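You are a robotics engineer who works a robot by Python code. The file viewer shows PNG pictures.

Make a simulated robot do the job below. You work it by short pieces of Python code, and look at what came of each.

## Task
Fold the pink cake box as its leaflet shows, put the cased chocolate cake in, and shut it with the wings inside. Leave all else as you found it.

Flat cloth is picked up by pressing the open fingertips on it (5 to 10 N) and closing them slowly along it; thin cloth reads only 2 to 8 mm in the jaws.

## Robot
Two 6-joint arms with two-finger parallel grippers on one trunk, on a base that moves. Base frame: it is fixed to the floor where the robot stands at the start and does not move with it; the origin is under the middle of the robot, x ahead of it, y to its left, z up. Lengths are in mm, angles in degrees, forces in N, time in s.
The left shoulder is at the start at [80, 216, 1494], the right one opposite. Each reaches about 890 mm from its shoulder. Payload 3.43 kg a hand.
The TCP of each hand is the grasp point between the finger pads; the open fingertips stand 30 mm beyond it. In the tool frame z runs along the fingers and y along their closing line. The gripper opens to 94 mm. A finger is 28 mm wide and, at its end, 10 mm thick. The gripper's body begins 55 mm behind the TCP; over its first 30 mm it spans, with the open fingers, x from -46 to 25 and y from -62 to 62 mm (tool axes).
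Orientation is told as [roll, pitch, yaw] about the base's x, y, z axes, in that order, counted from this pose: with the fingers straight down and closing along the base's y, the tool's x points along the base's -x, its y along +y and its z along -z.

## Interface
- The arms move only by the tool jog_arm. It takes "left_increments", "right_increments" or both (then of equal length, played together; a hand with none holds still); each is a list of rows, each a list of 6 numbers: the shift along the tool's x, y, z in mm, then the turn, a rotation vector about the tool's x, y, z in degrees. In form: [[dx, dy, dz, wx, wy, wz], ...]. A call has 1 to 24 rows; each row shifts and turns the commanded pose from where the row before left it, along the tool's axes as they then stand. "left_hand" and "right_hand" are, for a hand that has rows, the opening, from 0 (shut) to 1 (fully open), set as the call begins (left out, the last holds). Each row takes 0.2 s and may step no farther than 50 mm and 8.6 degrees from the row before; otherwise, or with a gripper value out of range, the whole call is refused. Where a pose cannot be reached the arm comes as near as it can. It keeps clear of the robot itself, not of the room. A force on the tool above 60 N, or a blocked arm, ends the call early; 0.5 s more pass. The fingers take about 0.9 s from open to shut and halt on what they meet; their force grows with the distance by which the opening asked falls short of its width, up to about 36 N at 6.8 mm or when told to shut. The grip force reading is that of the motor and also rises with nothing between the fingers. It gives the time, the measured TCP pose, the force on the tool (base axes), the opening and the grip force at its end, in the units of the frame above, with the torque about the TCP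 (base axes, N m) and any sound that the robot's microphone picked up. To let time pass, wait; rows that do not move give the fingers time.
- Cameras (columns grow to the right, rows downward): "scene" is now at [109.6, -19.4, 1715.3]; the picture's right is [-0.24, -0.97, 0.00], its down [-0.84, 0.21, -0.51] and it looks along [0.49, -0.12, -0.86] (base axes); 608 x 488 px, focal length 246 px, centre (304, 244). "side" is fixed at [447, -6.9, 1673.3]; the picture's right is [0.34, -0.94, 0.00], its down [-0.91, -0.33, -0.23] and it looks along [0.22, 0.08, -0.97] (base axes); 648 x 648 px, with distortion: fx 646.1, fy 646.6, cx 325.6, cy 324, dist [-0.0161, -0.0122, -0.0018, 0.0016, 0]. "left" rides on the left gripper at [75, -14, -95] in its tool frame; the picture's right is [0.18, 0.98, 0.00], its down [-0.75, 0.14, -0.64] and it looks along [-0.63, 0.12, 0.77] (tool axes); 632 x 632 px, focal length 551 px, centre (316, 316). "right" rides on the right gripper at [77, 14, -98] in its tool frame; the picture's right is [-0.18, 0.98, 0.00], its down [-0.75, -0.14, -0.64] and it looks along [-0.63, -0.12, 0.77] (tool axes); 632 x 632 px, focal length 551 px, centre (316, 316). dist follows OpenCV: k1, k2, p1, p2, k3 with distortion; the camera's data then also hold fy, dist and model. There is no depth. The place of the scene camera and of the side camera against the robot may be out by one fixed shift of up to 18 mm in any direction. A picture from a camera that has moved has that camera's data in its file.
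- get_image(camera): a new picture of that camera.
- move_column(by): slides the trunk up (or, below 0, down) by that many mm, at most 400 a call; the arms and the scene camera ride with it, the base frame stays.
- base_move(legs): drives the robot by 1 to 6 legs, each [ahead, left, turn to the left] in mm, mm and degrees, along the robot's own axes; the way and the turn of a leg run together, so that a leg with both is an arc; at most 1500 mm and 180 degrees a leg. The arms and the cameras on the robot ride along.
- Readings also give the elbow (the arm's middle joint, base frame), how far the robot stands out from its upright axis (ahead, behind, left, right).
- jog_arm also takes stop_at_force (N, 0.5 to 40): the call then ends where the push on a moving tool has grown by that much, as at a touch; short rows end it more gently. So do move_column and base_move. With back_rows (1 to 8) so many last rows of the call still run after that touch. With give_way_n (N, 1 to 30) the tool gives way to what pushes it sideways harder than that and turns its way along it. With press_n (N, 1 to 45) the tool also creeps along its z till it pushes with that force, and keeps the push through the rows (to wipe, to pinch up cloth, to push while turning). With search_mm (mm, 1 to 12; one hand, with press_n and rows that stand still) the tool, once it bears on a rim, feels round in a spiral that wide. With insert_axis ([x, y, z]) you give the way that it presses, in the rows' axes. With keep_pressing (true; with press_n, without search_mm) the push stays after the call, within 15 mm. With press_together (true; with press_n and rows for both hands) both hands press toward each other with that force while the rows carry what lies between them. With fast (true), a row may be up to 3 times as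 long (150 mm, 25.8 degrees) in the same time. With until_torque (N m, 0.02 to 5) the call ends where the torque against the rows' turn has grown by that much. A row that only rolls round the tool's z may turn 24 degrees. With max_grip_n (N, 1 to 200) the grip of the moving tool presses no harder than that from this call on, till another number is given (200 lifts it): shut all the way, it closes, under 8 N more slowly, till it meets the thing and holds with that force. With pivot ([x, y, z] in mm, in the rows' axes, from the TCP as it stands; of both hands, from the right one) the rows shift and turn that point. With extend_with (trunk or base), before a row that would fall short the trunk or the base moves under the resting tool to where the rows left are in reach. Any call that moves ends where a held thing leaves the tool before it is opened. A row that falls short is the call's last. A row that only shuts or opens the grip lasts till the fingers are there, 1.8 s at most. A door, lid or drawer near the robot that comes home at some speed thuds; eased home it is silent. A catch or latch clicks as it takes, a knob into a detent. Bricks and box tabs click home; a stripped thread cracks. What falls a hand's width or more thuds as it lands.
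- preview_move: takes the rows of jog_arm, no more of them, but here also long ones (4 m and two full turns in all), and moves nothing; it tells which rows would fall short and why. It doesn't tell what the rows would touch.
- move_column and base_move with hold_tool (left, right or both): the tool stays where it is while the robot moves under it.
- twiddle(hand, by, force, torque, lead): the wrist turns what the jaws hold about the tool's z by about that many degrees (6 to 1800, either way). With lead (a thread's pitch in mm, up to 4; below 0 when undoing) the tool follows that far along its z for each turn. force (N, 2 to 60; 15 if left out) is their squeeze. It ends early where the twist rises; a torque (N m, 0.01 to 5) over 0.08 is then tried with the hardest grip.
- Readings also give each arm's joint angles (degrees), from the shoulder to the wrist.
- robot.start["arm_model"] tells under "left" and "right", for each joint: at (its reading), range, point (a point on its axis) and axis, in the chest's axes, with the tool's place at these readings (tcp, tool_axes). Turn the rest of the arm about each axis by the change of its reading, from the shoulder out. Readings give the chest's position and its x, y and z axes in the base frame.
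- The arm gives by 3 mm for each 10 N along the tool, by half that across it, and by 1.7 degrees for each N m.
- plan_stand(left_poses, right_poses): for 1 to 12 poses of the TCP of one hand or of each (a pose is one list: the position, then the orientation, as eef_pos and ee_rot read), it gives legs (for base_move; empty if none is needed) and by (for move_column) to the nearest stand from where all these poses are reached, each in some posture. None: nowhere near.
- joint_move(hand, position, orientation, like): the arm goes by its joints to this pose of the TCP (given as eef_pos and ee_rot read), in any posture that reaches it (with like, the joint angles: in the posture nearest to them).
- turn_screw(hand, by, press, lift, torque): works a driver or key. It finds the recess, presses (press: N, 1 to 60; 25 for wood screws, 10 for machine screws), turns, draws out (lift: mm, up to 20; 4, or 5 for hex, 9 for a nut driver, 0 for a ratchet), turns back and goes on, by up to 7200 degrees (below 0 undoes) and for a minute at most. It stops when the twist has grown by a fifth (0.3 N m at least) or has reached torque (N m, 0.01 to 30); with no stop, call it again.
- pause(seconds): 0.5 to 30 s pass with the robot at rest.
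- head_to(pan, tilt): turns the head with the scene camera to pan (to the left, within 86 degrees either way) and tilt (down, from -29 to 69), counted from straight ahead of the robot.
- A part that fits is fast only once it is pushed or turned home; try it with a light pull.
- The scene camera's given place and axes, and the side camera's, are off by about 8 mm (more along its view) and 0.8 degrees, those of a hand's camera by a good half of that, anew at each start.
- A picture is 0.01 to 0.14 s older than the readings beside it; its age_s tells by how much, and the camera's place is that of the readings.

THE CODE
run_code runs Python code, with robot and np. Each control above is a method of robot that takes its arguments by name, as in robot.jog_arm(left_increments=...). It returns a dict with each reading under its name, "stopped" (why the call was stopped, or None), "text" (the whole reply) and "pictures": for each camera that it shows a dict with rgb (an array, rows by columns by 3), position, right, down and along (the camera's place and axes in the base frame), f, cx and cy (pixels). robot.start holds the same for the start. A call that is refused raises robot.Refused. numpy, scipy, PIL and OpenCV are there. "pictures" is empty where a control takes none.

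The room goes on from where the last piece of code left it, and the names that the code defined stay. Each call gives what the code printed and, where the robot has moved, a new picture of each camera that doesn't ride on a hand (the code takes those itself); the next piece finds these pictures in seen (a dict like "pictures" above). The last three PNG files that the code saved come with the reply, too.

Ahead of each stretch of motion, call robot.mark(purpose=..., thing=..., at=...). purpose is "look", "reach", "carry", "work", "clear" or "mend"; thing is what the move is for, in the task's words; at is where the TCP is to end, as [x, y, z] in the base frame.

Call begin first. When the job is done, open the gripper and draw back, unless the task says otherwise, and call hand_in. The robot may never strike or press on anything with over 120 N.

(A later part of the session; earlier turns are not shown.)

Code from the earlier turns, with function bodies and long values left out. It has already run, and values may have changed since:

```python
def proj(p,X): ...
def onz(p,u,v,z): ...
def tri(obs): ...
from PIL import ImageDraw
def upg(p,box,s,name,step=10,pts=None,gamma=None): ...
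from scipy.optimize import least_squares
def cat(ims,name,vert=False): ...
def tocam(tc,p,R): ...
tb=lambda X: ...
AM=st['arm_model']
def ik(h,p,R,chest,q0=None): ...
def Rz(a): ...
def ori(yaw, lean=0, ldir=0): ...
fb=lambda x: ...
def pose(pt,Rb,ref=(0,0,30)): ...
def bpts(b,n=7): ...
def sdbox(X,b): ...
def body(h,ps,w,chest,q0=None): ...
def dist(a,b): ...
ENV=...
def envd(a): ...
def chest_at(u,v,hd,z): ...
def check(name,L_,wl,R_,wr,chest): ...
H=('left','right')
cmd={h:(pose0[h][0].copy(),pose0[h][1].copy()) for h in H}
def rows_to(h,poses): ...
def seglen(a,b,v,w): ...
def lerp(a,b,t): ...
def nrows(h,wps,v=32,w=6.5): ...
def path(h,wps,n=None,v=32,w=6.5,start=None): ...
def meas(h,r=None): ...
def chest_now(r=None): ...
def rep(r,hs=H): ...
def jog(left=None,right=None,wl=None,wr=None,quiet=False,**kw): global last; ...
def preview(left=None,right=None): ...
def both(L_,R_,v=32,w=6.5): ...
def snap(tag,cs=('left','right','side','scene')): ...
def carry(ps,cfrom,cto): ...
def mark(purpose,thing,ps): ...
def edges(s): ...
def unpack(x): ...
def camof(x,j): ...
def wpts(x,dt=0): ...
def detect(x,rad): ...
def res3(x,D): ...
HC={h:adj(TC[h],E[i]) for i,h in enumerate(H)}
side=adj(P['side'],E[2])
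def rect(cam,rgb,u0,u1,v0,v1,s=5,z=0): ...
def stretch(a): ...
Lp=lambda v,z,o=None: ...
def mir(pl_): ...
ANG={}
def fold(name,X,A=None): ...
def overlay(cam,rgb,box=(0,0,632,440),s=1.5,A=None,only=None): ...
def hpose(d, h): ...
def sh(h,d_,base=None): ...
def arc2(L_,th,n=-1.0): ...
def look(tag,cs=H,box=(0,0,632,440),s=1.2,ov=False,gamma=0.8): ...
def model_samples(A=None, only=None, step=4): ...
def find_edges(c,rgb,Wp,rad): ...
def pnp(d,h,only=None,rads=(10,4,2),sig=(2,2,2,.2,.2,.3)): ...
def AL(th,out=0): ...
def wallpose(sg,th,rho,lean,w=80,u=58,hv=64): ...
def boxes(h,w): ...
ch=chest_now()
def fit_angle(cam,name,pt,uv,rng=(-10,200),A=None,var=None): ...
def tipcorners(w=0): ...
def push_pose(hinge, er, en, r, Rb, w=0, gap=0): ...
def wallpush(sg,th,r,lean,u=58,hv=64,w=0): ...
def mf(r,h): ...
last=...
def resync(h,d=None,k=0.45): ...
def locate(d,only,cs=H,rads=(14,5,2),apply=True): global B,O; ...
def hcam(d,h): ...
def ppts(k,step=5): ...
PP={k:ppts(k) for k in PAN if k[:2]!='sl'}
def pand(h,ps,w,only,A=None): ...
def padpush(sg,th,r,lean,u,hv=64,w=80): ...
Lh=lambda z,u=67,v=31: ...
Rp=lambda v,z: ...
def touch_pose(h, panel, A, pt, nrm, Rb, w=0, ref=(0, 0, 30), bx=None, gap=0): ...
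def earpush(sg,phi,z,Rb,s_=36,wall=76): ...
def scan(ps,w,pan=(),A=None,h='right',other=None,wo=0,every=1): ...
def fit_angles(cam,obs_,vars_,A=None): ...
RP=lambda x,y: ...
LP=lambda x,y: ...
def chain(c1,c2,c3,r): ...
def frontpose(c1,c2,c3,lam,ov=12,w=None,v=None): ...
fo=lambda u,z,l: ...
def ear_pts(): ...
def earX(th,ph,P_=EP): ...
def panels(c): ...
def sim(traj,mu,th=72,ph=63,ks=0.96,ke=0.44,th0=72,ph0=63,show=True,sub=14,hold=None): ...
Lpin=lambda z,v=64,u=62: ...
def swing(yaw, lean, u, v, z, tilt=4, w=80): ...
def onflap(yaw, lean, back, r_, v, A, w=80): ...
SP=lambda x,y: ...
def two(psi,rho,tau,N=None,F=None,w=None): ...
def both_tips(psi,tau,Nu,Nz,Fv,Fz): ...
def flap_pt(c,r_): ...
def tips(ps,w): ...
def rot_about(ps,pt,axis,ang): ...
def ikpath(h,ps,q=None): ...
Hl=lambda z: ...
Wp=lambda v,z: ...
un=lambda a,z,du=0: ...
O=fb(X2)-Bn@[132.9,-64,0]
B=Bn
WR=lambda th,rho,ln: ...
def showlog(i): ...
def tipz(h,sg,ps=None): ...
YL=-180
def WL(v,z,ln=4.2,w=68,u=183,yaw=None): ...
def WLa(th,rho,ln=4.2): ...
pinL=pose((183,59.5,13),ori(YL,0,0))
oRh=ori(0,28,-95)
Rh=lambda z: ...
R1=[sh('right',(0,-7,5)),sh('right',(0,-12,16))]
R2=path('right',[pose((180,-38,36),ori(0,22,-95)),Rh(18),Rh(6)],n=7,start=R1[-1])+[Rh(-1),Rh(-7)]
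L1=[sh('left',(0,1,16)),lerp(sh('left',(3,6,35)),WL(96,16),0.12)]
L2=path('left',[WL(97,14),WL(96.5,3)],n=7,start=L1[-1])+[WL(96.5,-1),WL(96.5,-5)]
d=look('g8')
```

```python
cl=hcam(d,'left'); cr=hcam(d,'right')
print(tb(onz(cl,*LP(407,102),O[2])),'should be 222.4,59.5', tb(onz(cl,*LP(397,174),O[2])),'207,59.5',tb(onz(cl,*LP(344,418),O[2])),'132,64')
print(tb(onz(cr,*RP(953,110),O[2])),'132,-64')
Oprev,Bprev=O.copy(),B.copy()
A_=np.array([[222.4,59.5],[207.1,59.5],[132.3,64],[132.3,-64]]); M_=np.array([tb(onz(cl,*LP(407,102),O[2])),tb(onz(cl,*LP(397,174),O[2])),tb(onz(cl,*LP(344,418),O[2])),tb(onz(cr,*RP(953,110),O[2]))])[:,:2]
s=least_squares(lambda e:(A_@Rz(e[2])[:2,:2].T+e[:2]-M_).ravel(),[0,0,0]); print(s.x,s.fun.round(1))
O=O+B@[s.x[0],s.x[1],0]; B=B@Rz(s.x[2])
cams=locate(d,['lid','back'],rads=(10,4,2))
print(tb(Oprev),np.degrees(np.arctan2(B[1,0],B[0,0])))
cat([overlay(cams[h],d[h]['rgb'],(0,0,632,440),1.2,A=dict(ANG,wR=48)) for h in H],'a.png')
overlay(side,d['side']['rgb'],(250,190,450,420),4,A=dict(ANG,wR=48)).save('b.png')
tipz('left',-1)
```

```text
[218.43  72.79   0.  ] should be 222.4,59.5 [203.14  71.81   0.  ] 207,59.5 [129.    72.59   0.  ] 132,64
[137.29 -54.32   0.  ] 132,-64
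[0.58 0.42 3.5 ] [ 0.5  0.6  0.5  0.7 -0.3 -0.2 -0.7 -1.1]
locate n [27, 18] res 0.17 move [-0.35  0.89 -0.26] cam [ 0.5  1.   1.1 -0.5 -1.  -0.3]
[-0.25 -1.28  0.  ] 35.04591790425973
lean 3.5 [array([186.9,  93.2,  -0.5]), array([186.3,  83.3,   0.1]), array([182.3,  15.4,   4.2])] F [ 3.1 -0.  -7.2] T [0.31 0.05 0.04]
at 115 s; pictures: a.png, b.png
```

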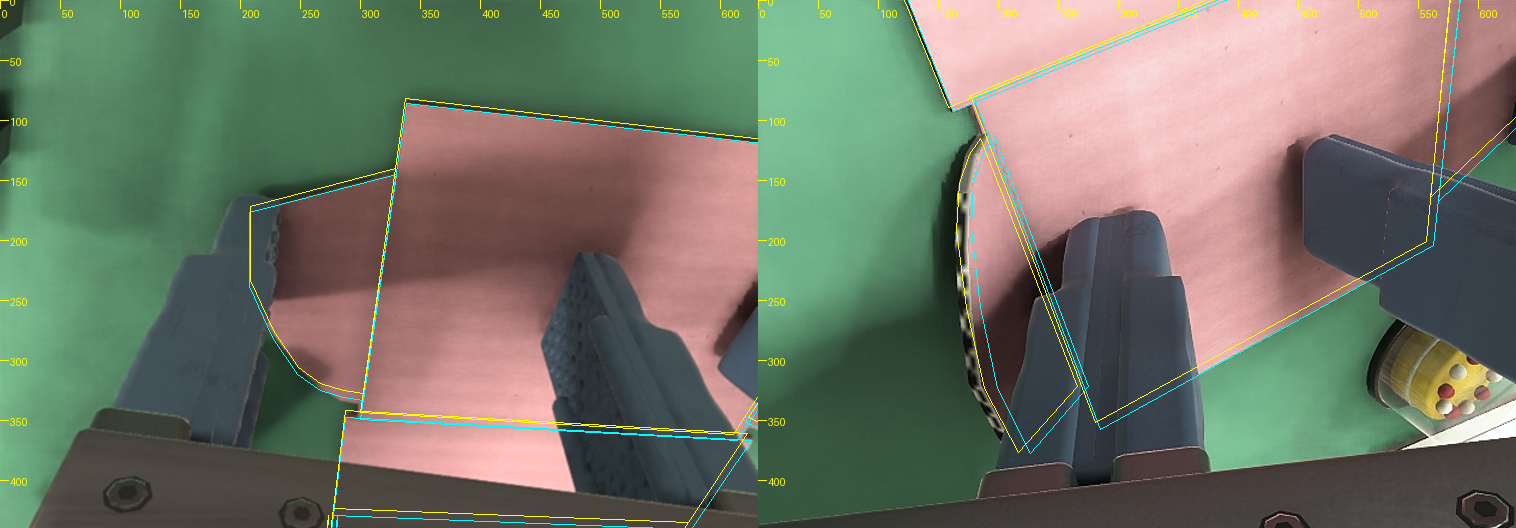

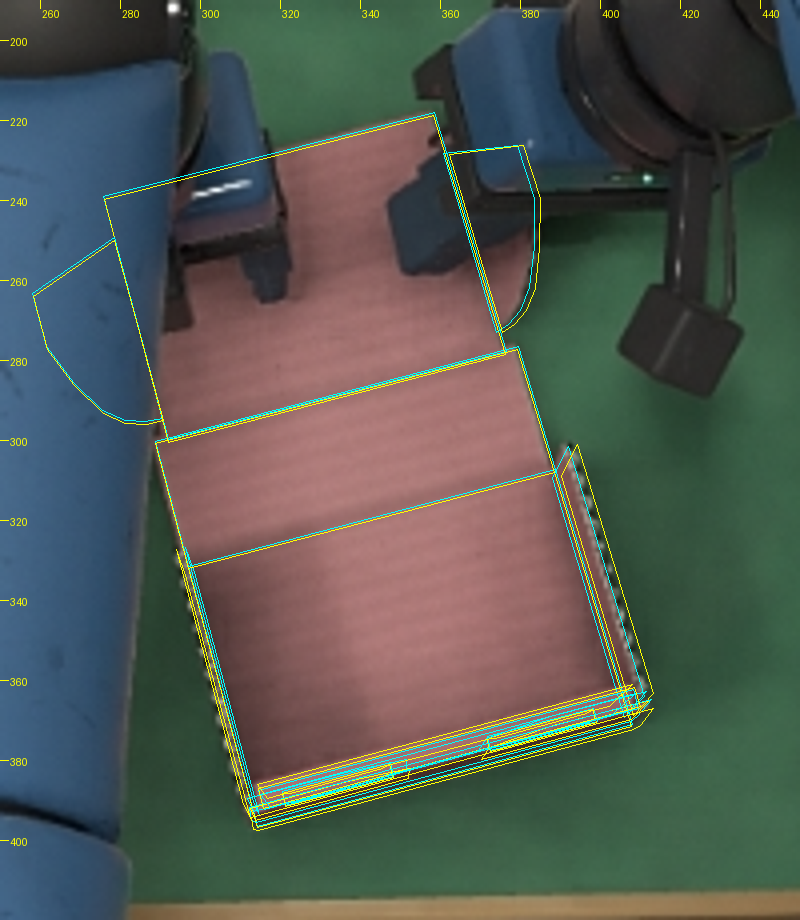

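```python
ANG['wR']=46
ps=[lerp(cmd['left'],WL(85,3,u=185),1.0),WL(97,3,u=185),WL(97.5,-3,u=185),WL(97.5,-6.5,u=185),WL(96,-6.5,u=185),WL(91,-6.5,u=185),WL(86.5,-6.5,u=185),WL(83.5,-6.5,u=185)]
a=body('left',ps[3],68,ch); print(envd(a),a['mar'])
if envd(a)[1]>=8:
    mark('mend','left wing of the pink cake box',ps[-1])
    r=jog(left=ps)
    d=look('g9'); tipz('left',-1)
```

```text
('bar1', 14) 8.67632211478093
left tip [181.5  57.   -1. ] meas-cmd [-3.6  6.7  3. ] [ 1.3 -0.1 -0. ] F [-1.6 11.7  7.1] T [0.61 0.01 0.1 ] w 69.8 g 5.5
right tip [178.1 -41.7   2.9] meas-cmd [ 2.3 -1.5  9.8] [ 0.2 -0.1  0.2] F [-5.7 -5.  23.6] T [0.02 0.2  0.09] w 0.0 g 25.4
  t 116.7 stopped None ["left joints allow a turn about the tool's z of: [10.0, -330.0]"]
lean 2.9 [array([181.5, 101.8,  -3.3]), array([181.5,  91.8,  -2.8]), array([181.4,  22.1,   0.7])] F [ -1.6 -11.3  -7.7] T [ 0.61 -0.01 -0.1 ]
at 117 s; pictures: scene, side, a.png
```

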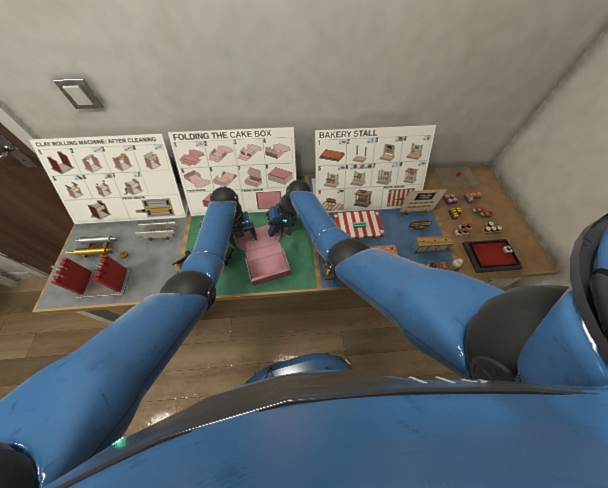

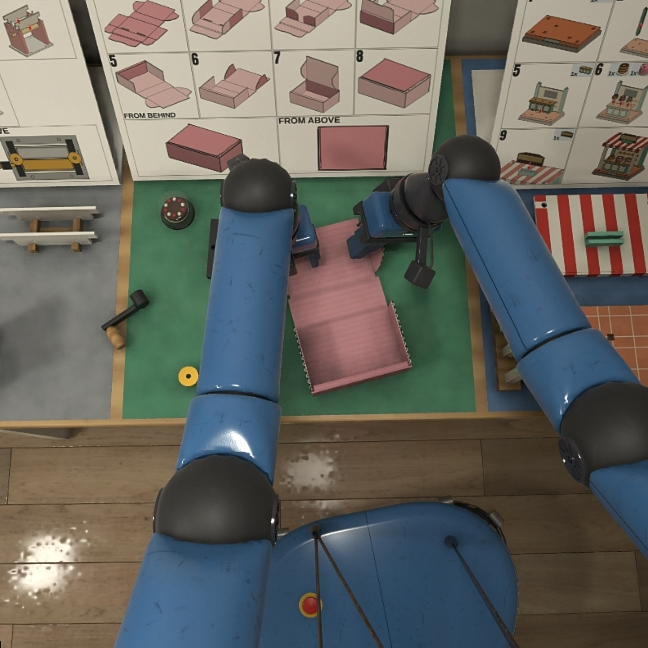

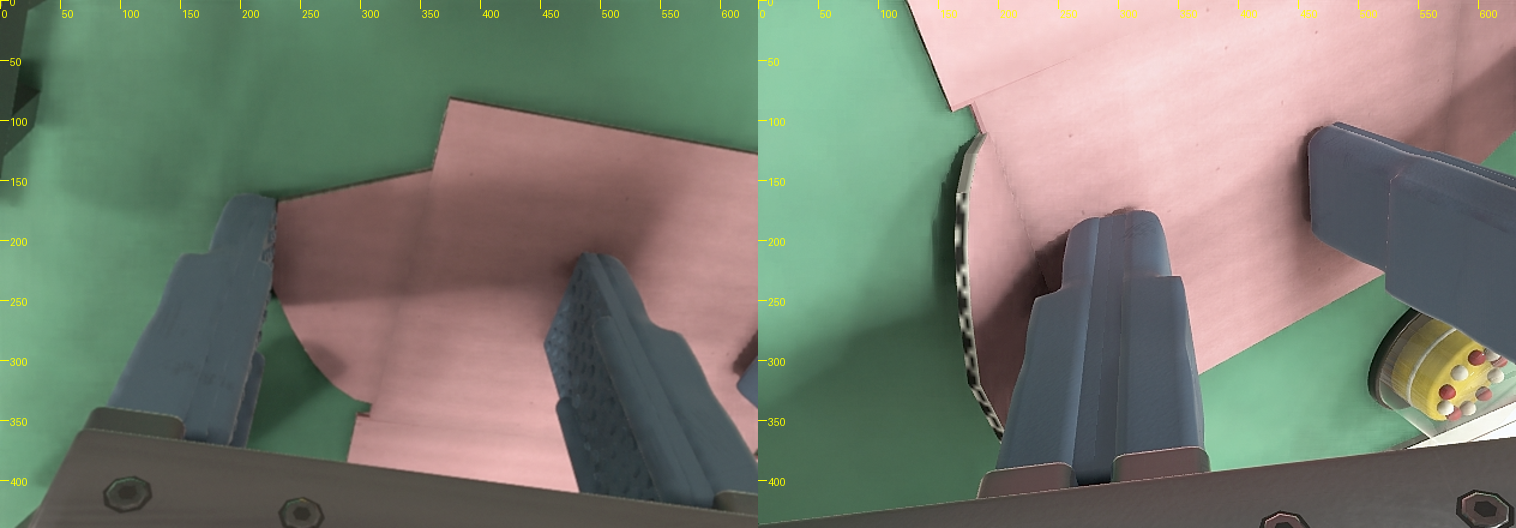

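```python
def WLa(th,rho,ln=4.2,u=185): return WL(59.5+rho*np.cos(np.radians(th)),-1.5+rho*np.sin(np.radians(th)),ln,u=u)
pinL=pose((182,60,13),ori(YL,0,0))
mark('work','left wing of the pink cake box',pinL)
r=jog(left=[WLa(t,22.5) for t in (-9,-3,4,12,21,30)]+[WLa(38,24,4.4),WLa(46,25,4.7),WLa(54,25.7,5),WLa(60,26.2,5)],quiet=True); tipz('left',-1)
if (np.array(r['left_force'])@B)[1]>1.3:
    r=jog(left=[cmd['left'],cmd['left'],sh('left',(-1,1,-2)),sh('left',(-2,2,-6))],wl=46,quiet=True); tipz('left',-1)
    r=jog(left=[lerp(cmd['left'],pinL,0.6),pinL,pinL,pinL,pinL],wl=0)
d=look('g10')
```

```text
lean 4.6 [array([184.6,  82.6,  19.2]), array([184.6,  72.7,  20. ]), array([184.7,   4.8,  25.4])] F [-0.9 -0.  -0.6] T [ 0.02  0.03 -0.01]
at 120 s; pictures: scene, side, a.png
```

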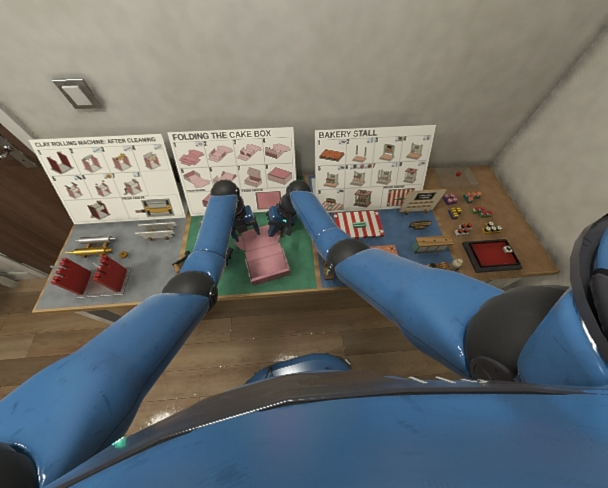

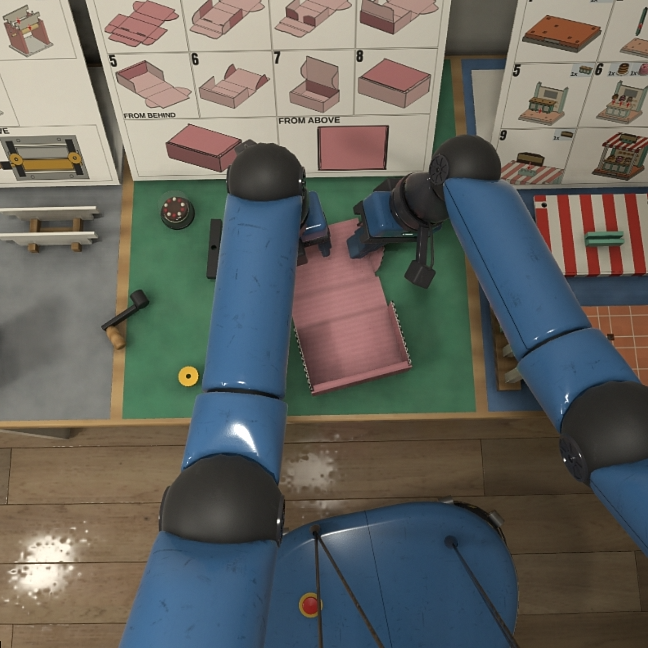

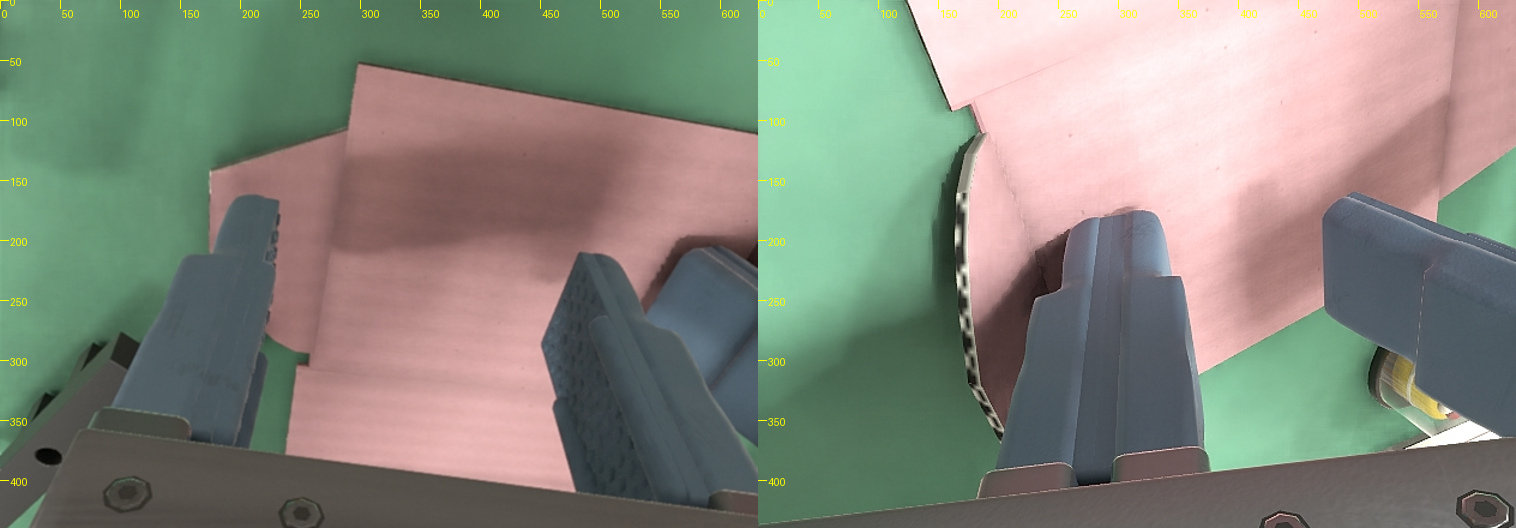

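```python
pl=pnp(d,'left',only=['lid','back']); cl=tocam(HC['left'],*pl)
print(fit_angle(cl,'wL',(194.7,91.5,0),LP(212,171),rng=(-5,90)))
tipz('left',-1,pl)
cat([overlay(cl,d['left']['rgb'],(150,80,330,330),2.8,A=dict(ANG,wL=a),only=['wL','lid']) for a in (5,12,20)],'a.png')
```

```text
left pnp n 38 res 0.06 shift [0.61 1.14 3.76] [-0.02  0.04  0.01]
(11.5, 0.3)
lean 4.56 [array([184.9,  83.4,  22.8]), array([184.9,  73.4,  23.6]), array([184.9,   5.5,  29. ])] F [-0.9 -0.  -0.6] T [ 0.02  0.03 -0.01]
at 120 s; pictures: a.png
```

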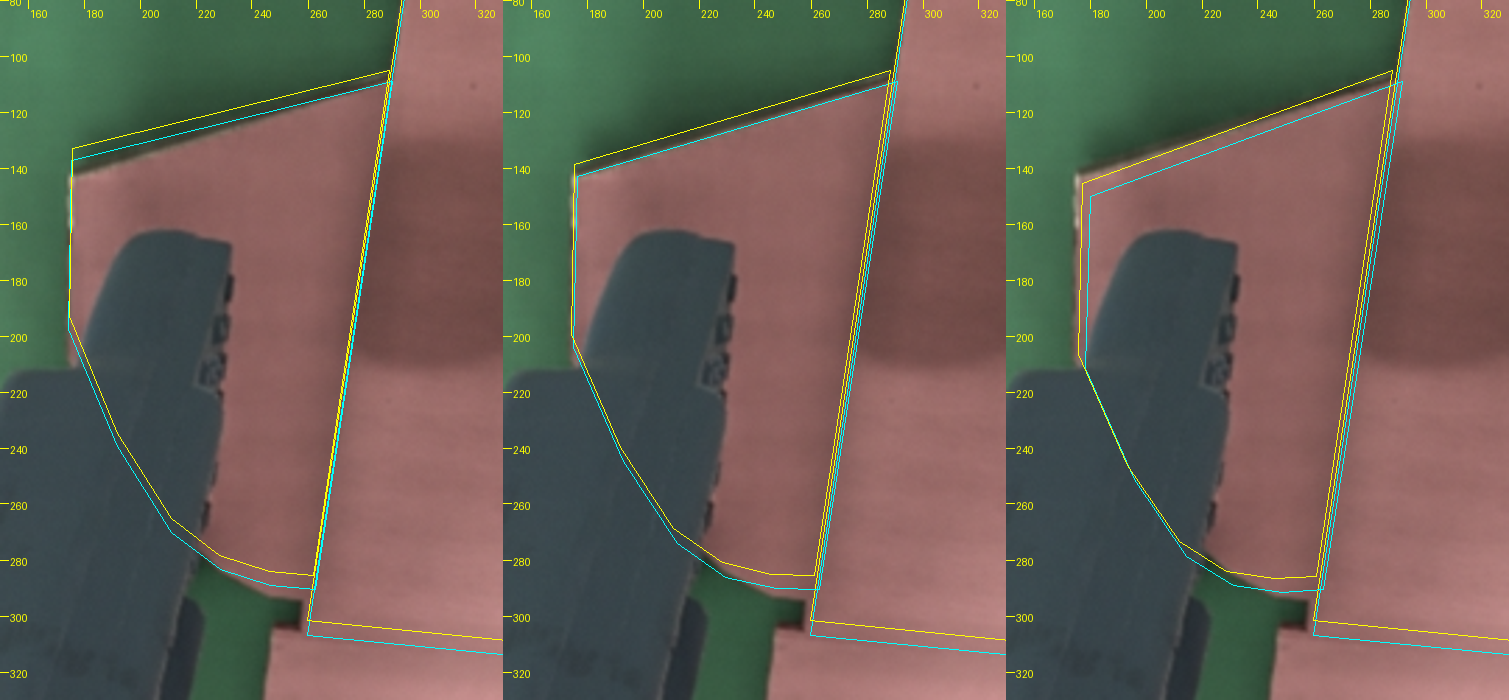

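```python
W2=lambda v,z,ln=6:WL(v,z,ln,w=40,u=184)
W2a=lambda th,rho:W2(59.5+rho*np.cos(np.radians(th)),-7+rho*np.sin(np.radians(th)))
mark('mend','left wing of the pink cake box',W2(62,14))
# first rows stay high and inboard until the jaws have narrowed
ps=[W2(68,19),W2(82,17),W2(92,14),W2(97,10),W2(97,2),W2(95,-2),W2(90,-2.3),W2a(10,27)]+[W2a(t,r_) for t,r_ in((17,27),(26,27),(36,27.3),(46,27.6),(56,28))]+[W2(69,16.5),W2(64,15,5),W2(62,14,4)]
print([envd(body('left',p,68,ch)) for p in ps[:5]],[envd(body('left',p,40,ch)) for p in ps[:6]])
r=jog(left=ps,wl=40); tipz('left',-1)
if (np.array(r['left_force'])@B)[1]>1.2:
    mark('work','left wing of the pink cake box',pinL)
    r=jog(left=[lerp(cmd['left'],pinL,0.6),pinL,pinL,pinL,pinL],wl=0)
d=look('g11')
```

```text
[('bar1', 23), ('bar1', 15), ('bar1', 14), ('bar2', 12), ('bar2', 10)] [('bar1', 30), ('bar1', 22), ('bar1', 17), ('bar1', 14), ('bar1', 13), ('bar1', 13)]
left tip [183.7  43.6  14.9] meas-cmd [-0.2  1.4 -0.5] [ 0.3  0.1 -0. ] F [-0.5  2.8  0.8] T [0.09 0.04 0.  ] w 40.7 g 1.0
right tip [178.3 -42.    2.9] meas-cmd [ 2.6 -1.8  9.8] [0.4 0.1 0.2] F [-6.4 -0.6 23.4] T [0.11 0.25 0.02] w 0.0 g 25.6
  t 123.7 stopped None ["left joints allow a turn about the tool's z of: [10.0, -330.0]"]
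lean 3.7 [array([183.7,  73.8,  12.9]), array([183.7,  63.9,  13.6]), array([183.7,  23.3,  16.2])] F [-0.5 -2.7 -1. ] T [ 0.09 -0.04 -0.  ]
left tip [181.5  58.5  13.3] meas-cmd [-0.7 -1.5  0.3] [ 0.1 -0.4 -0.3] F [ 2.4 -1.7  1.5] T [-0.07 -0.03 -0.12] w 1.5 g 36.2
right tip [178.3 -42.    2.9] meas-cmd [ 2.6 -1.8  9.8] [0.4 0.1 0.2] F [-6.5 -0.7 24.6] T [0.16 0.28 0.02] w 0.0 g 25.3
  t 124.8 stopped None ['left_mean force: [0.65, 0.93, 1.1]', 'right_mean force: [-4.75, -4.4, 24.37]', "left joints allow a turn about the tool's z of: [10.0, -330.0]"]
at 125 s; pictures: scene, side, a.png
```

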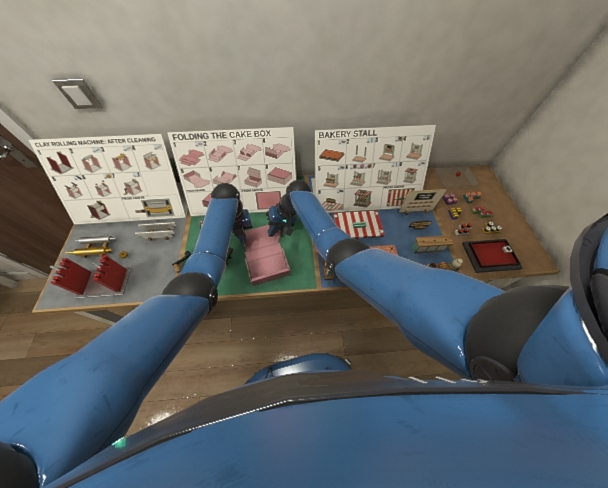

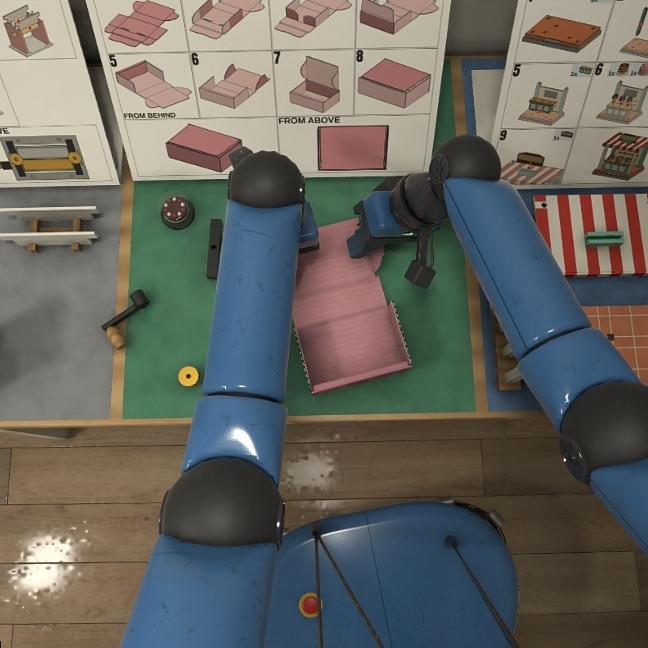

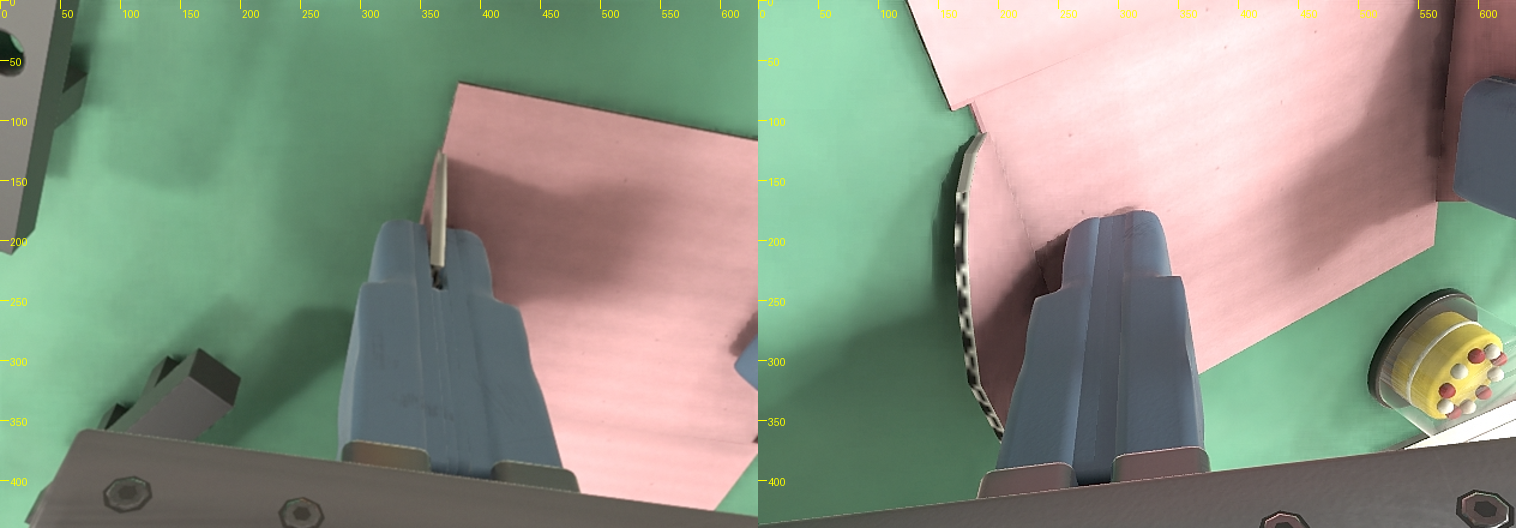

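```python
ANG['wL']=90
pl=pnp(d,'left',only=['lid','back']); tipz('left',-1,pl)
print(PP.keys())
pin0=cmd['left']
Lr=lambda a:rot_about(pin0,(88,0,-1.5),(0,-1,0),a)
for pt,o in(((50,-28,3),(20,28,225)),((55,-25,3),(0,28,250)),((55,-22,3),(0,28,265)),((52,-30,3),(0,22,245)),((52,-34,3),(0,15,250))):
    Rf=pose(pt,ori(*o)); b=body('right',Rf,0,ch,last['right_joint angles']); q=last['left_joint angles']; g=[]
    for a_ in range(0,91,10):
        a=body('left',Lr(a_),3,ch,q); q=a['q']; g.append(round(dist(a,b)))
    print(pt,o,envd(b),'m',round(b['mar']),g,pand('right',Rf,0,['sR','top','inner','lid','wR'],dict(ANG,back=90)))
```

```text
left pnp n 25 res 0.09 shift [0.51 1.27 1.45] [-0.04  0.02 -0.04]
lean -0.12 [array([182.3,  70.4,  14.7]), array([182.3,  60.4,  14.7]), array([182.3,  58.9,  14.7])] F [ 2.4  1.6 -1.5] T [-0.07  0.03  0.12]
dict_keys(['floor', 'sL', 'sR', 'eL', 'eR', 'front', 'top', 'inner', 'back', 'lid', 'wL', 'wR'])
(50, -28, 3) (20, 28, 225) ('posts', 41) m 43 [106, 91, 74, 58, 45, 30, 18, 16, 20, 24] {'sR': 1, 'top': 10, 'inner': 10, 'lid': 19, 'wR': 6}
(55, -25, 3) (0, 28, 250) ('posts', 22) m 34 [91, 78, 61, 45, 34, 31, 29, 27, 28, 37] {'sR': 3, 'top': 26, 'inner': 26, 'lid': 1, 'wR': -12}
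(55, -22, 3) (0, 28, 265) ('posts', 20) m 28 [81, 67, 51, 38, 32, 30, 28, 28, 34, 46] {'sR': 5, 'top': 32, 'inner': 32, 'lid': -10, 'wR': -14}
(52, -30, 3) (0, 22, 245) ('posts', 37) m 32 [89, 75, 60, 43, 30, 25, 23, 21, 22, 31] {'sR': 4, 'top': 24, 'inner': 24, 'lid': 3, 'wR': -11}
(52, -34, 3) (0, 15, 250) ('posts', 49) m 26 [80, 66, 47, 31, 22, 20, 18, 16, 21, 34] {'sR': 5, 'top': 28, 'inner': 28, 'lid': -3, 'wR': -12}
at 125 s; pictures: none, as the robot has not moved
```

```python
import itertools
LB=[]; q=last['left_joint angles']
for a_ in range(0,91,10):
    a=body('left',Lr(a_),3,ch,q); q=a['q']; LB.append(a)
res=[]
for u_,v_,yaw,ln,ld in itertools.product((34,42,50),(-20,-28),(0,20,40),(22,28),(225,240,255)):
    Rf=pose((u_,v_,3),ori(yaw,ln,ld))
    pd=pand('right',Rf,0,['sR','top','inner','lid','wR'],dict(ANG,back=88))
    if min(pd.values())<4: continue
    b=body('right',Rf,0,ch,last['right_joint angles']); g=min(dist(a,b) for a in LB[4:])
    res.append((min(min(pd.values()),g/2,envd(b)[1]/2),(u_,v_,yaw,ln,ld),pd,round(g),envd(b),round(b['mar'])))
for x in sorted(res,key=lambda x:-x[0])[:10]: print(x)
```

```text
(np.float64(5.861399916879897), (42, -28, 0, 22, 225), {'sR': 9, 'top': 9, 'inner': 9, 'lid': 27, 'wR': 8}, 12, ('posts', 54), 37)
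(5, (34, -28, 0, 22, 240), {'sR': 7, 'top': 5, 'inner': 5, 'lid': 27, 'wR': 5}, 18, ('posts', 44), 33)
(5, (42, -20, 20, 28, 240), {'sR': 5, 'top': 7, 'inner': 7, 'lid': 19, 'wR': 9}, 15, ('posts', 33), 38)
(5, (42, -28, 0, 28, 225), {'sR': 5, 'top': 5, 'inner': 5, 'lid': 34, 'wR': 10}, 18, ('posts', 42), 43)
(np.float64(4.921958306064612), (50, -20, 0, 28, 225), {'sR': 13, 'top': 13, 'inner': 13, 'lid': 25, 'wR': 8}, 10, ('posts', 46), 43)
(np.float64(4.872140813793206), (42, -20, 0, 28, 225), {'sR': 13, 'top': 5, 'inner': 5, 'lid': 33, 'wR': 13}, 10, ('posts', 47), 43)
(np.float64(4.84752904780318), (34, -20, 0, 22, 240), {'sR': 14, 'top': 5, 'inner': 5, 'lid': 27, 'wR': 9}, 10, ('posts', 49), 33)
(np.float64(4.336262098541351), (42, -28, 20, 22, 225), {'sR': 5, 'top': 6, 'inner': 6, 'lid': 23, 'wR': 8}, 9, ('posts', 54), 37)
(np.float64(4.014758968499166), (50, -20, 20, 28, 225), {'sR': 9, 'top': 10, 'inner': 10, 'lid': 22, 'wR': 7}, 8, ('posts', 46), 43)
(np.float64(1.9467113595974268), (42, -20, 0, 22, 225), {'sR': 17, 'top': 9, 'inner': 9, 'lid': 26, 'wR': 14}, 4, ('posts', 59), 37)
at 125 s; pictures: none, as the robot has not moved
```

```python
oF=ori(0,25,228); Rf=lambda z:pose((41,-26,z),oF)
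ps=path('right',[sh('right',(0,2,24)),lerp(sh('right',(0,8,32)),Rf(24),0.3),Rf(18),Rf(6)],v=26)+[Rf(0),Rf(-4.5)]
scan(ps,0,['sR','top','inner','wR'],ANG,wo=3)
lp=[Lr(a) for a in (2,6,11,17,23,29,35,41,47,53,59,65,71,77,82,86,88)]
r1=preview(right=ps); r2=preview(left=lp)
if 'every row' in r1['text']:
    mark('reach','floor of the pink cake box',ps[-1]); r=jog(right=ps)
    d=look('g12')
```

```text
0 [176. -39.   6.] gap 42 ('posts', 49) m 38 e 0 {'sR': 70, 'top': 93, 'inner': 93, 'wR': 9}
1 [163. -36.  19.] gap 38 ('posts', 46) m 34 e 0 {'sR': 57, 'top': 92, 'inner': 92, 'wR': 20}
2 [139. -31.  24.] gap 32 ('posts', 39) m 33 e 0 {'sR': 34, 'top': 82, 'inner': 82, 'wR': 27}
3 [115. -29.  23.] gap 39 ('posts', 37) m 33 e 0 {'sR': 13, 'top': 75, 'inner': 76, 'wR': 30}
4 [ 90. -28.  21.] gap 61 ('posts', 40) m 33 e 0 {'sR': 11, 'top': 63, 'inner': 63, 'wR': 45}
5 [ 66. -27.  20.] gap 81 ('posts', 46) m 35 e 0 {'sR': 12, 'top': 37, 'inner': 37, 'wR': 65}
6 [ 42. -26.  18.] gap 104 ('posts', 55) m 36 e 0 {'sR': 13, 'top': 12, 'inner': 12, 'wR': 88}
7 [ 41. -26.   6.] gap 105 ('posts', 49) m 39 e 0 {'sR': 9, 'top': 8, 'inner': 8, 'wR': 87}
8 [ 41. -26.   0.] gap 105 ('posts', 46) m 40 e 0 {'sR': 7, 'top': 6, 'inner': 6, 'wR': 87}
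9 [ 41. -26.  -4.] gap 105 ('posts', 43) m 40 e 0 {'sR': 6, 'top': 5, 'inner': 5, 'wR': 87}
PREVIEW ['every row is in reach']
PREVIEW ['every row is in reach']
left tip [182.8  59.8  13.3] meas-cmd [ 0.5 -0.3  0.3] [ 0.1 -0.5 -0.2] F [ 3.9 -1.3  2.6] T [-0.08 -0.04 -0.03] w 1.5 g 35.7
right tip [ 43.3 -27.    4.9] meas-cmd [ 2.1 -1.3  9.2] [ 0.5 -0.3  0.1] F [-3.4 -2.6 27. ] T [0.09 0.22 0.06] w 0.0 g 25.4
  t 127.1 stopped None ["right joints allow a turn about the tool's z of: [160.0, -180.0]"]
at 127 s; pictures: scene, side, a.png
```

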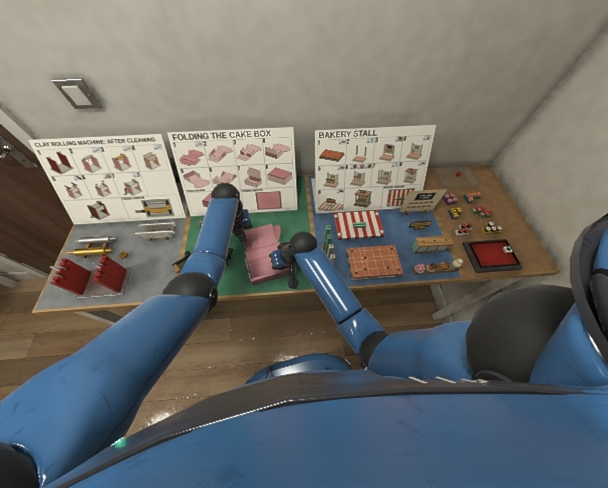

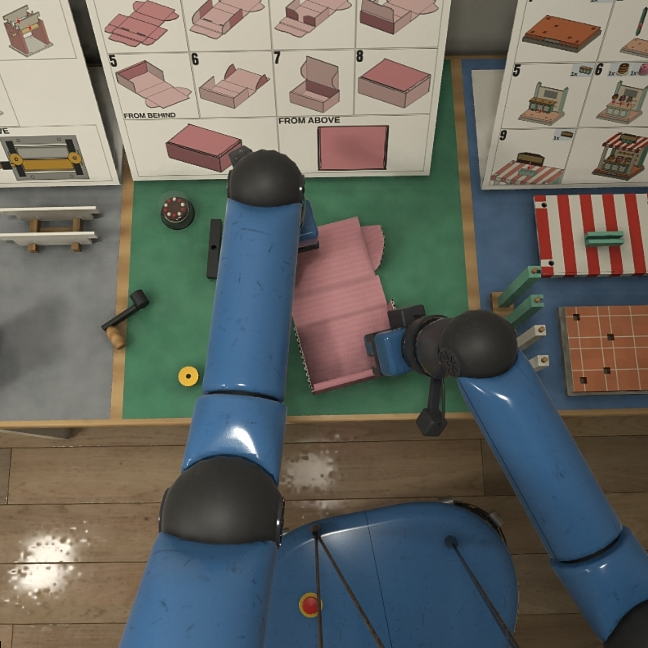

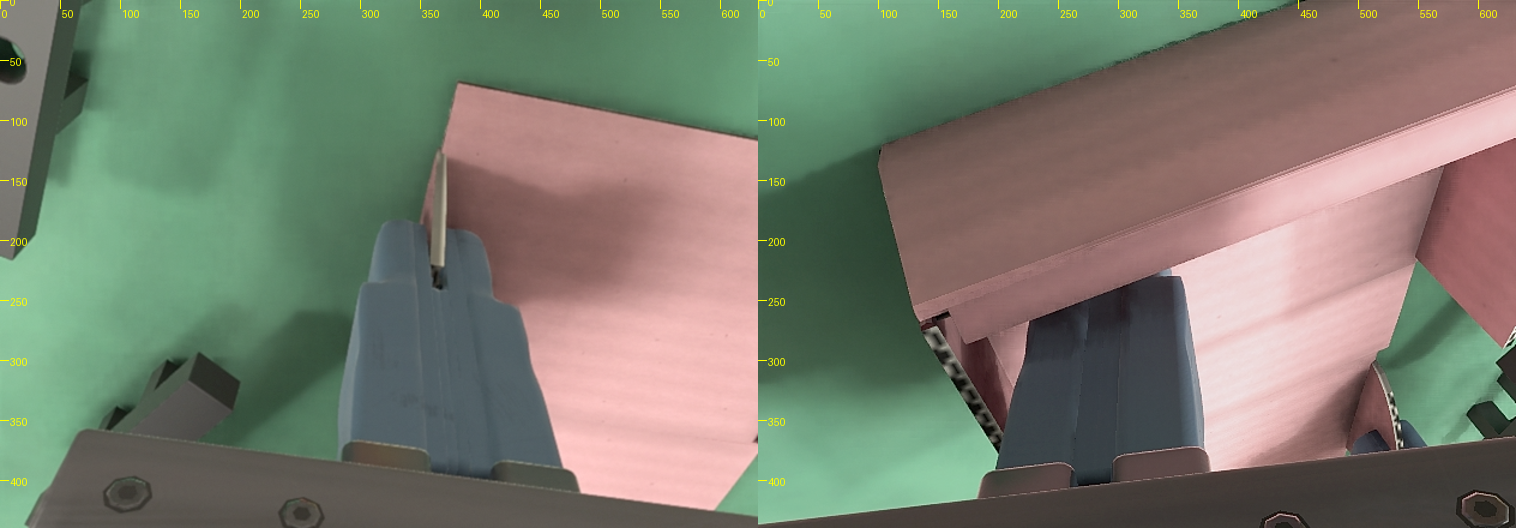

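```python
Lr=lambda a:rot_about(pin0,(88.2,0,-2.3),(0,-1,0),a)
lp=[Lr(a) for a in (2,6,11,17,23,29,35,41,47,53,59,65,71,77,82,85,87)]
mark('work','back wall and lid of the pink cake box',lp[-1]); r=jog(left=lp)
d=look('g13')
```

```text
left tip [77.1 59.6 91.2] meas-cmd [-0.7 -0.5 -0.9] [ 0.3 -0.   0.1] F [ 1.9  4.5 -2.7] T [-0.01  0.01  0.11] w 1.5 g 35.5
right tip [ 43.3 -26.8   4.9] meas-cmd [ 2.2 -1.   9.2] [ 0.5 -0.3  0.1] F [-4.2 -4.4 25.8] T [0.04 0.2  0.04] w 0.0 g 25.5
  t 131.5 stopped None ["left joints allow a turn about the tool's z of: [90.0, -240.0]"]
at 132 s; pictures: scene, side, a.png
```

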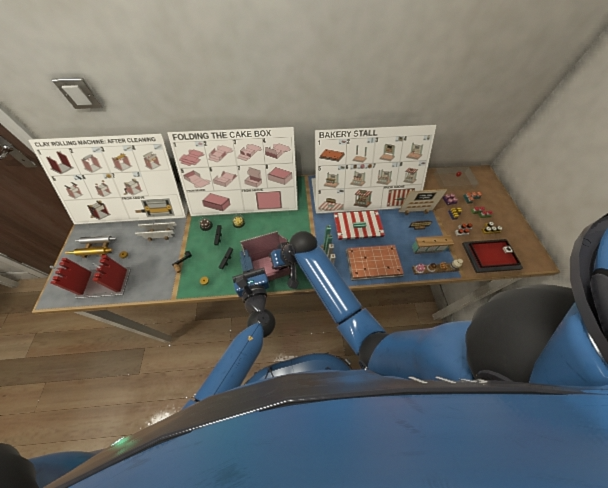

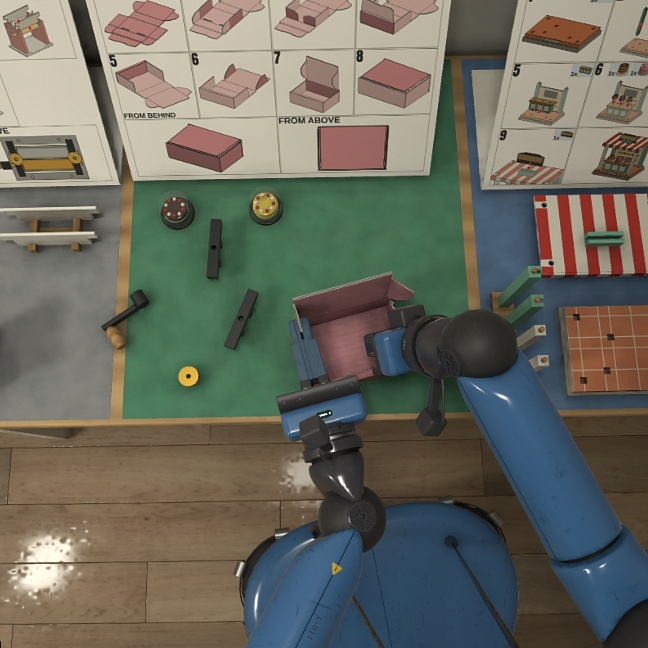

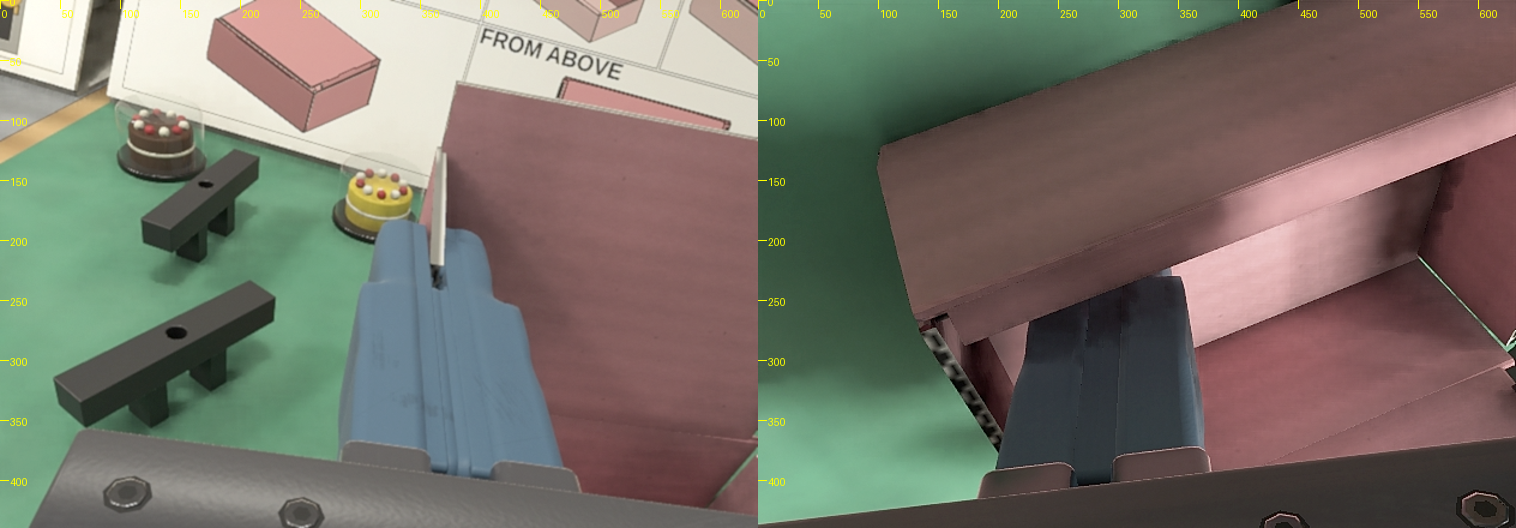

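```python
ANG['back']=87
cl=hcam(d,'left'); cr=hcam(d,'right')
cat([upg(d['left'],(80,60,190,170),6,'tmp_.jpg',step=10),upg(d['side'],(152,187,202,237),13.2,'tmp_.jpg',step=5,gamma=0.7)],'a.png')
cat([overlay(side,d['side']['rgb'],(280,255,430,400),5,only=['lid','wR','wL','back']),upg(d['side'],(280,255,430,400),5,'tmp_.jpg',step=20,gamma=0.7)],'b.png')
print(ENV)
```

```text
{'posts': ((34, -181, 0), -10.2, ((-62, 62), (-9, 9), (0, 154))), 'rack': ((35, -183, 0), -10.2, ((-68, 68), (-15, 15), (0, 14))), 'bar1': ((124, 156, 0), -31.3, ((-42, 42), (-12, 8), (0, 28))), 'bar2': ((231, 177.5, 0), -12, ((-42, 42), (-12, 8), (0, 26))), 'lemon': ((283, 100, 0), 0, ((-25, 25), (-25, 25), (0, 34))), 'awn': ((175, -350, 0), -10, ((-60, 60), (-100, 100), (0, 50)))}
at 132 s; pictures: a.png, b.png
```

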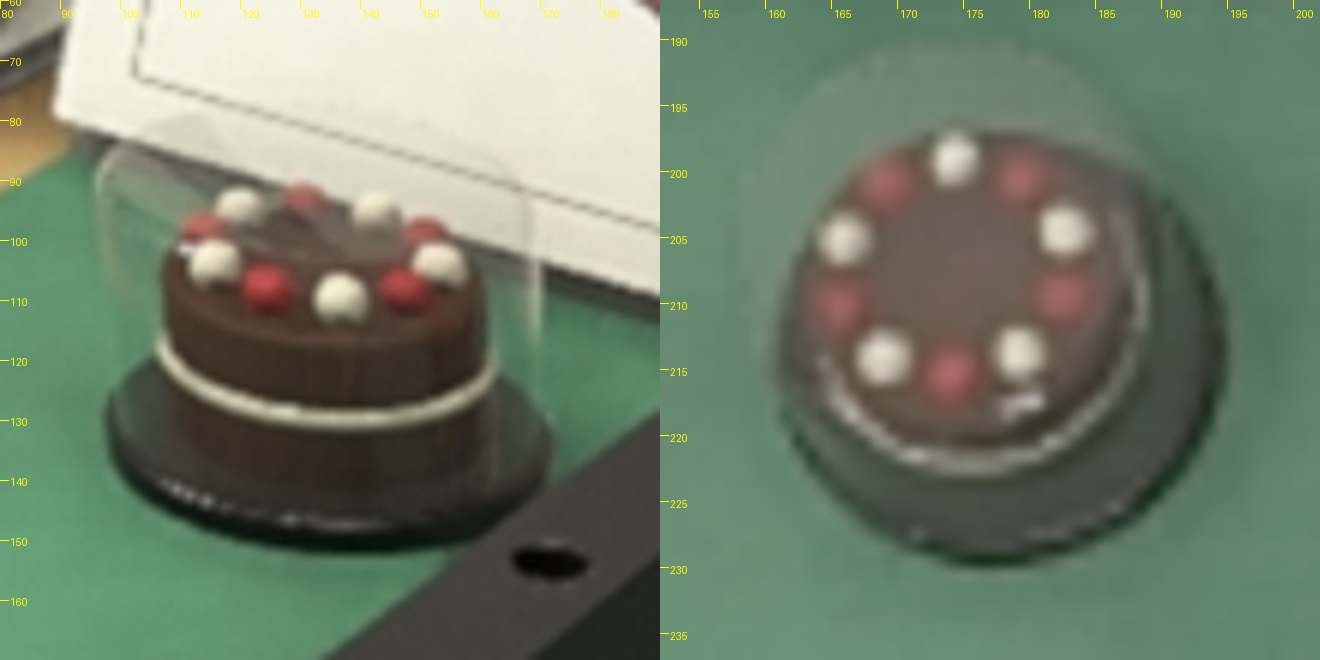

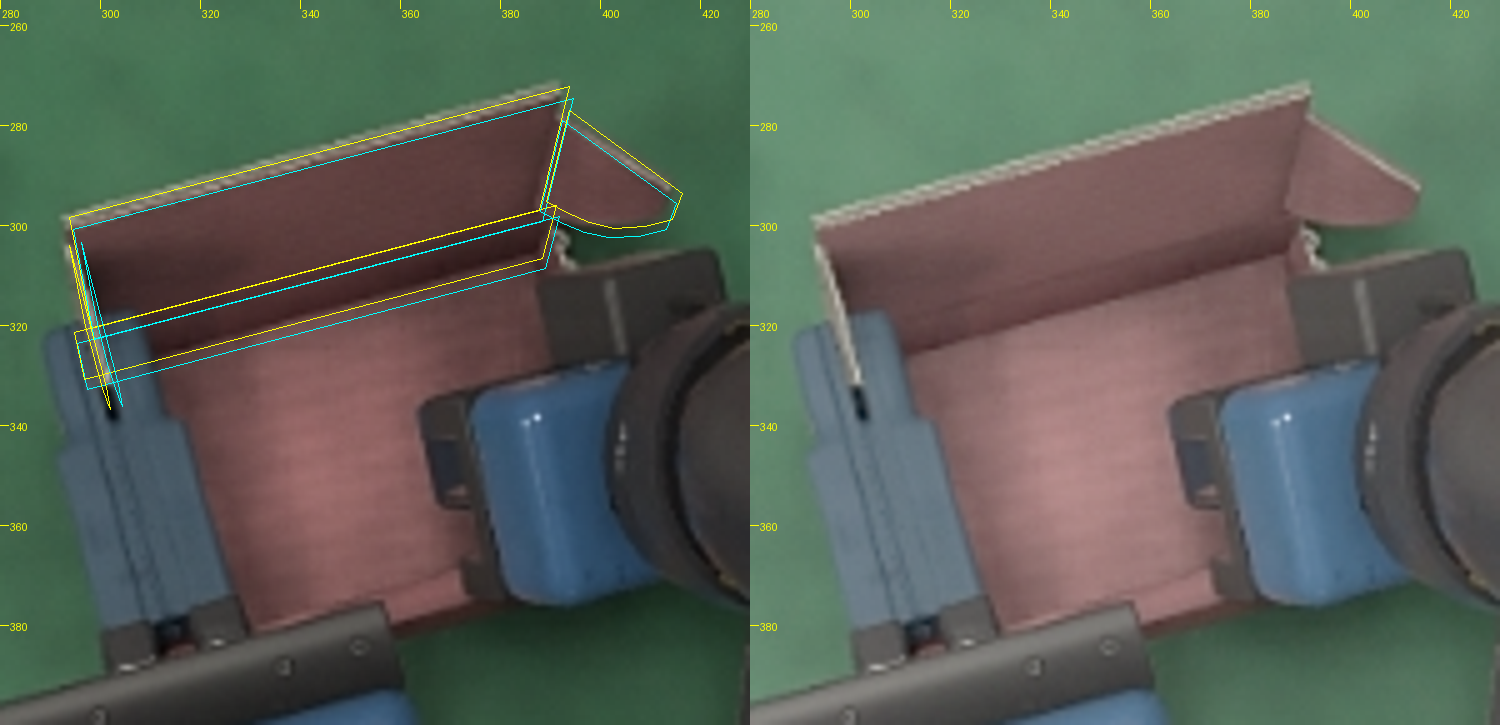

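```python
wl_=np.mean([(240,208),(375,212),(440,266),(340,298),(215,262)],0)/6+[80,60]
ws_=(np.mean([(955,157),(1066,231),(1020,350),(884,357),(846,238)],0)-[660,0])/13.2+[152,187]
X,e=tri([(cl,*wl_),(side,*ws_)]); print('balls',tb(X),e)
cb=(np.array([1002,352])-[660,0])/13.2+[152,187]; print('base',tb(onz(side,*cb,O[2]-1)))
CK=X.copy(); CK[2]=O[2]-3
def circ(cam,im,box,s,c,rz):
    dr=ImageDraw.Draw(im)
    for r_,z in rz:
        t=np.linspace(0,2*np.pi,60); q=(proj(cam,c+np.c_[r_*np.cos(t),r_*np.sin(t),0*t+z])-box[:2])*s; dr.line([tuple(a) for a in q],fill=(0,255,255))
    return im
rz=[(24,0),(24,3),(22,30)]
b1=(80,60,190,170); b2=(152,187,202,237)
cat([circ(cl,upg(d['left'],b1,6,'tmp_.jpg',step=10),b1,6,CK,rz),circ(side,upg(d['side'],b2,13.2,'tmp_.jpg',step=5,gamma=0.7),b2,13.2,CK,rz)],'a.png')
# leaflet bottom edge and plane
for uv in((134,180),(430,175)): print('leaflet foot',tb(onz(side,*uv,O[2]-3)))
X1,e=tri([(cl,*LP(305,131)),(side,220,172)]); print('leaflet pt',tb(X1),e)
X2,e=tri([(cl,*LP(381,61)),(side,243,144)]); print('leaflet pt',tb(X2),e)
X3,e=tri([(cl,*LP(213,20)),(side,166,143)]); print('leaflet pt',tb(X3),e)
for uv in((216,220),(213,278),(253,291),(231,347)): print('bar end',tb(onz(side,*uv,O[2]+23)))
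print('crank',tb(onz(side,138,299,O[2]+10)),'yellow',tb(onz(side,188,376,O[2]+10)))
```

```text
balls [296.21 182.26  20.37] [array([-1.2, -0.1]), array([ 0.5, -0.3])]
base [295.48 182.89  -1.  ]
leaflet foot [363.1  233.02  -3.  ]
leaflet foot [ 260.02 -175.87   -3.  ]
leaflet pt [334.1  109.04  13.85] [array([-2.7, -0.5]), array([ 1.4, -0.4])]
leaflet pt [342.14  69.79  58.41] [array([-0.7, -0.2]), array([ 0.4, -0.1])]
leaflet pt [374.21 170.14  52.87] [array([-0.3, -0.1]), array([ 0.2, -0. ])]
bar end [261.58 131.71  23.  ]
bar end [182.48 153.9   23.  ]
bar end [151.16 106.76  23.  ]
bar end [ 85.37 152.14  23.  ]
crank [184.65 259.06  10.  ] yellow [ 65.46 216.43  10.  ]
at 132 s; pictures: a.png
```

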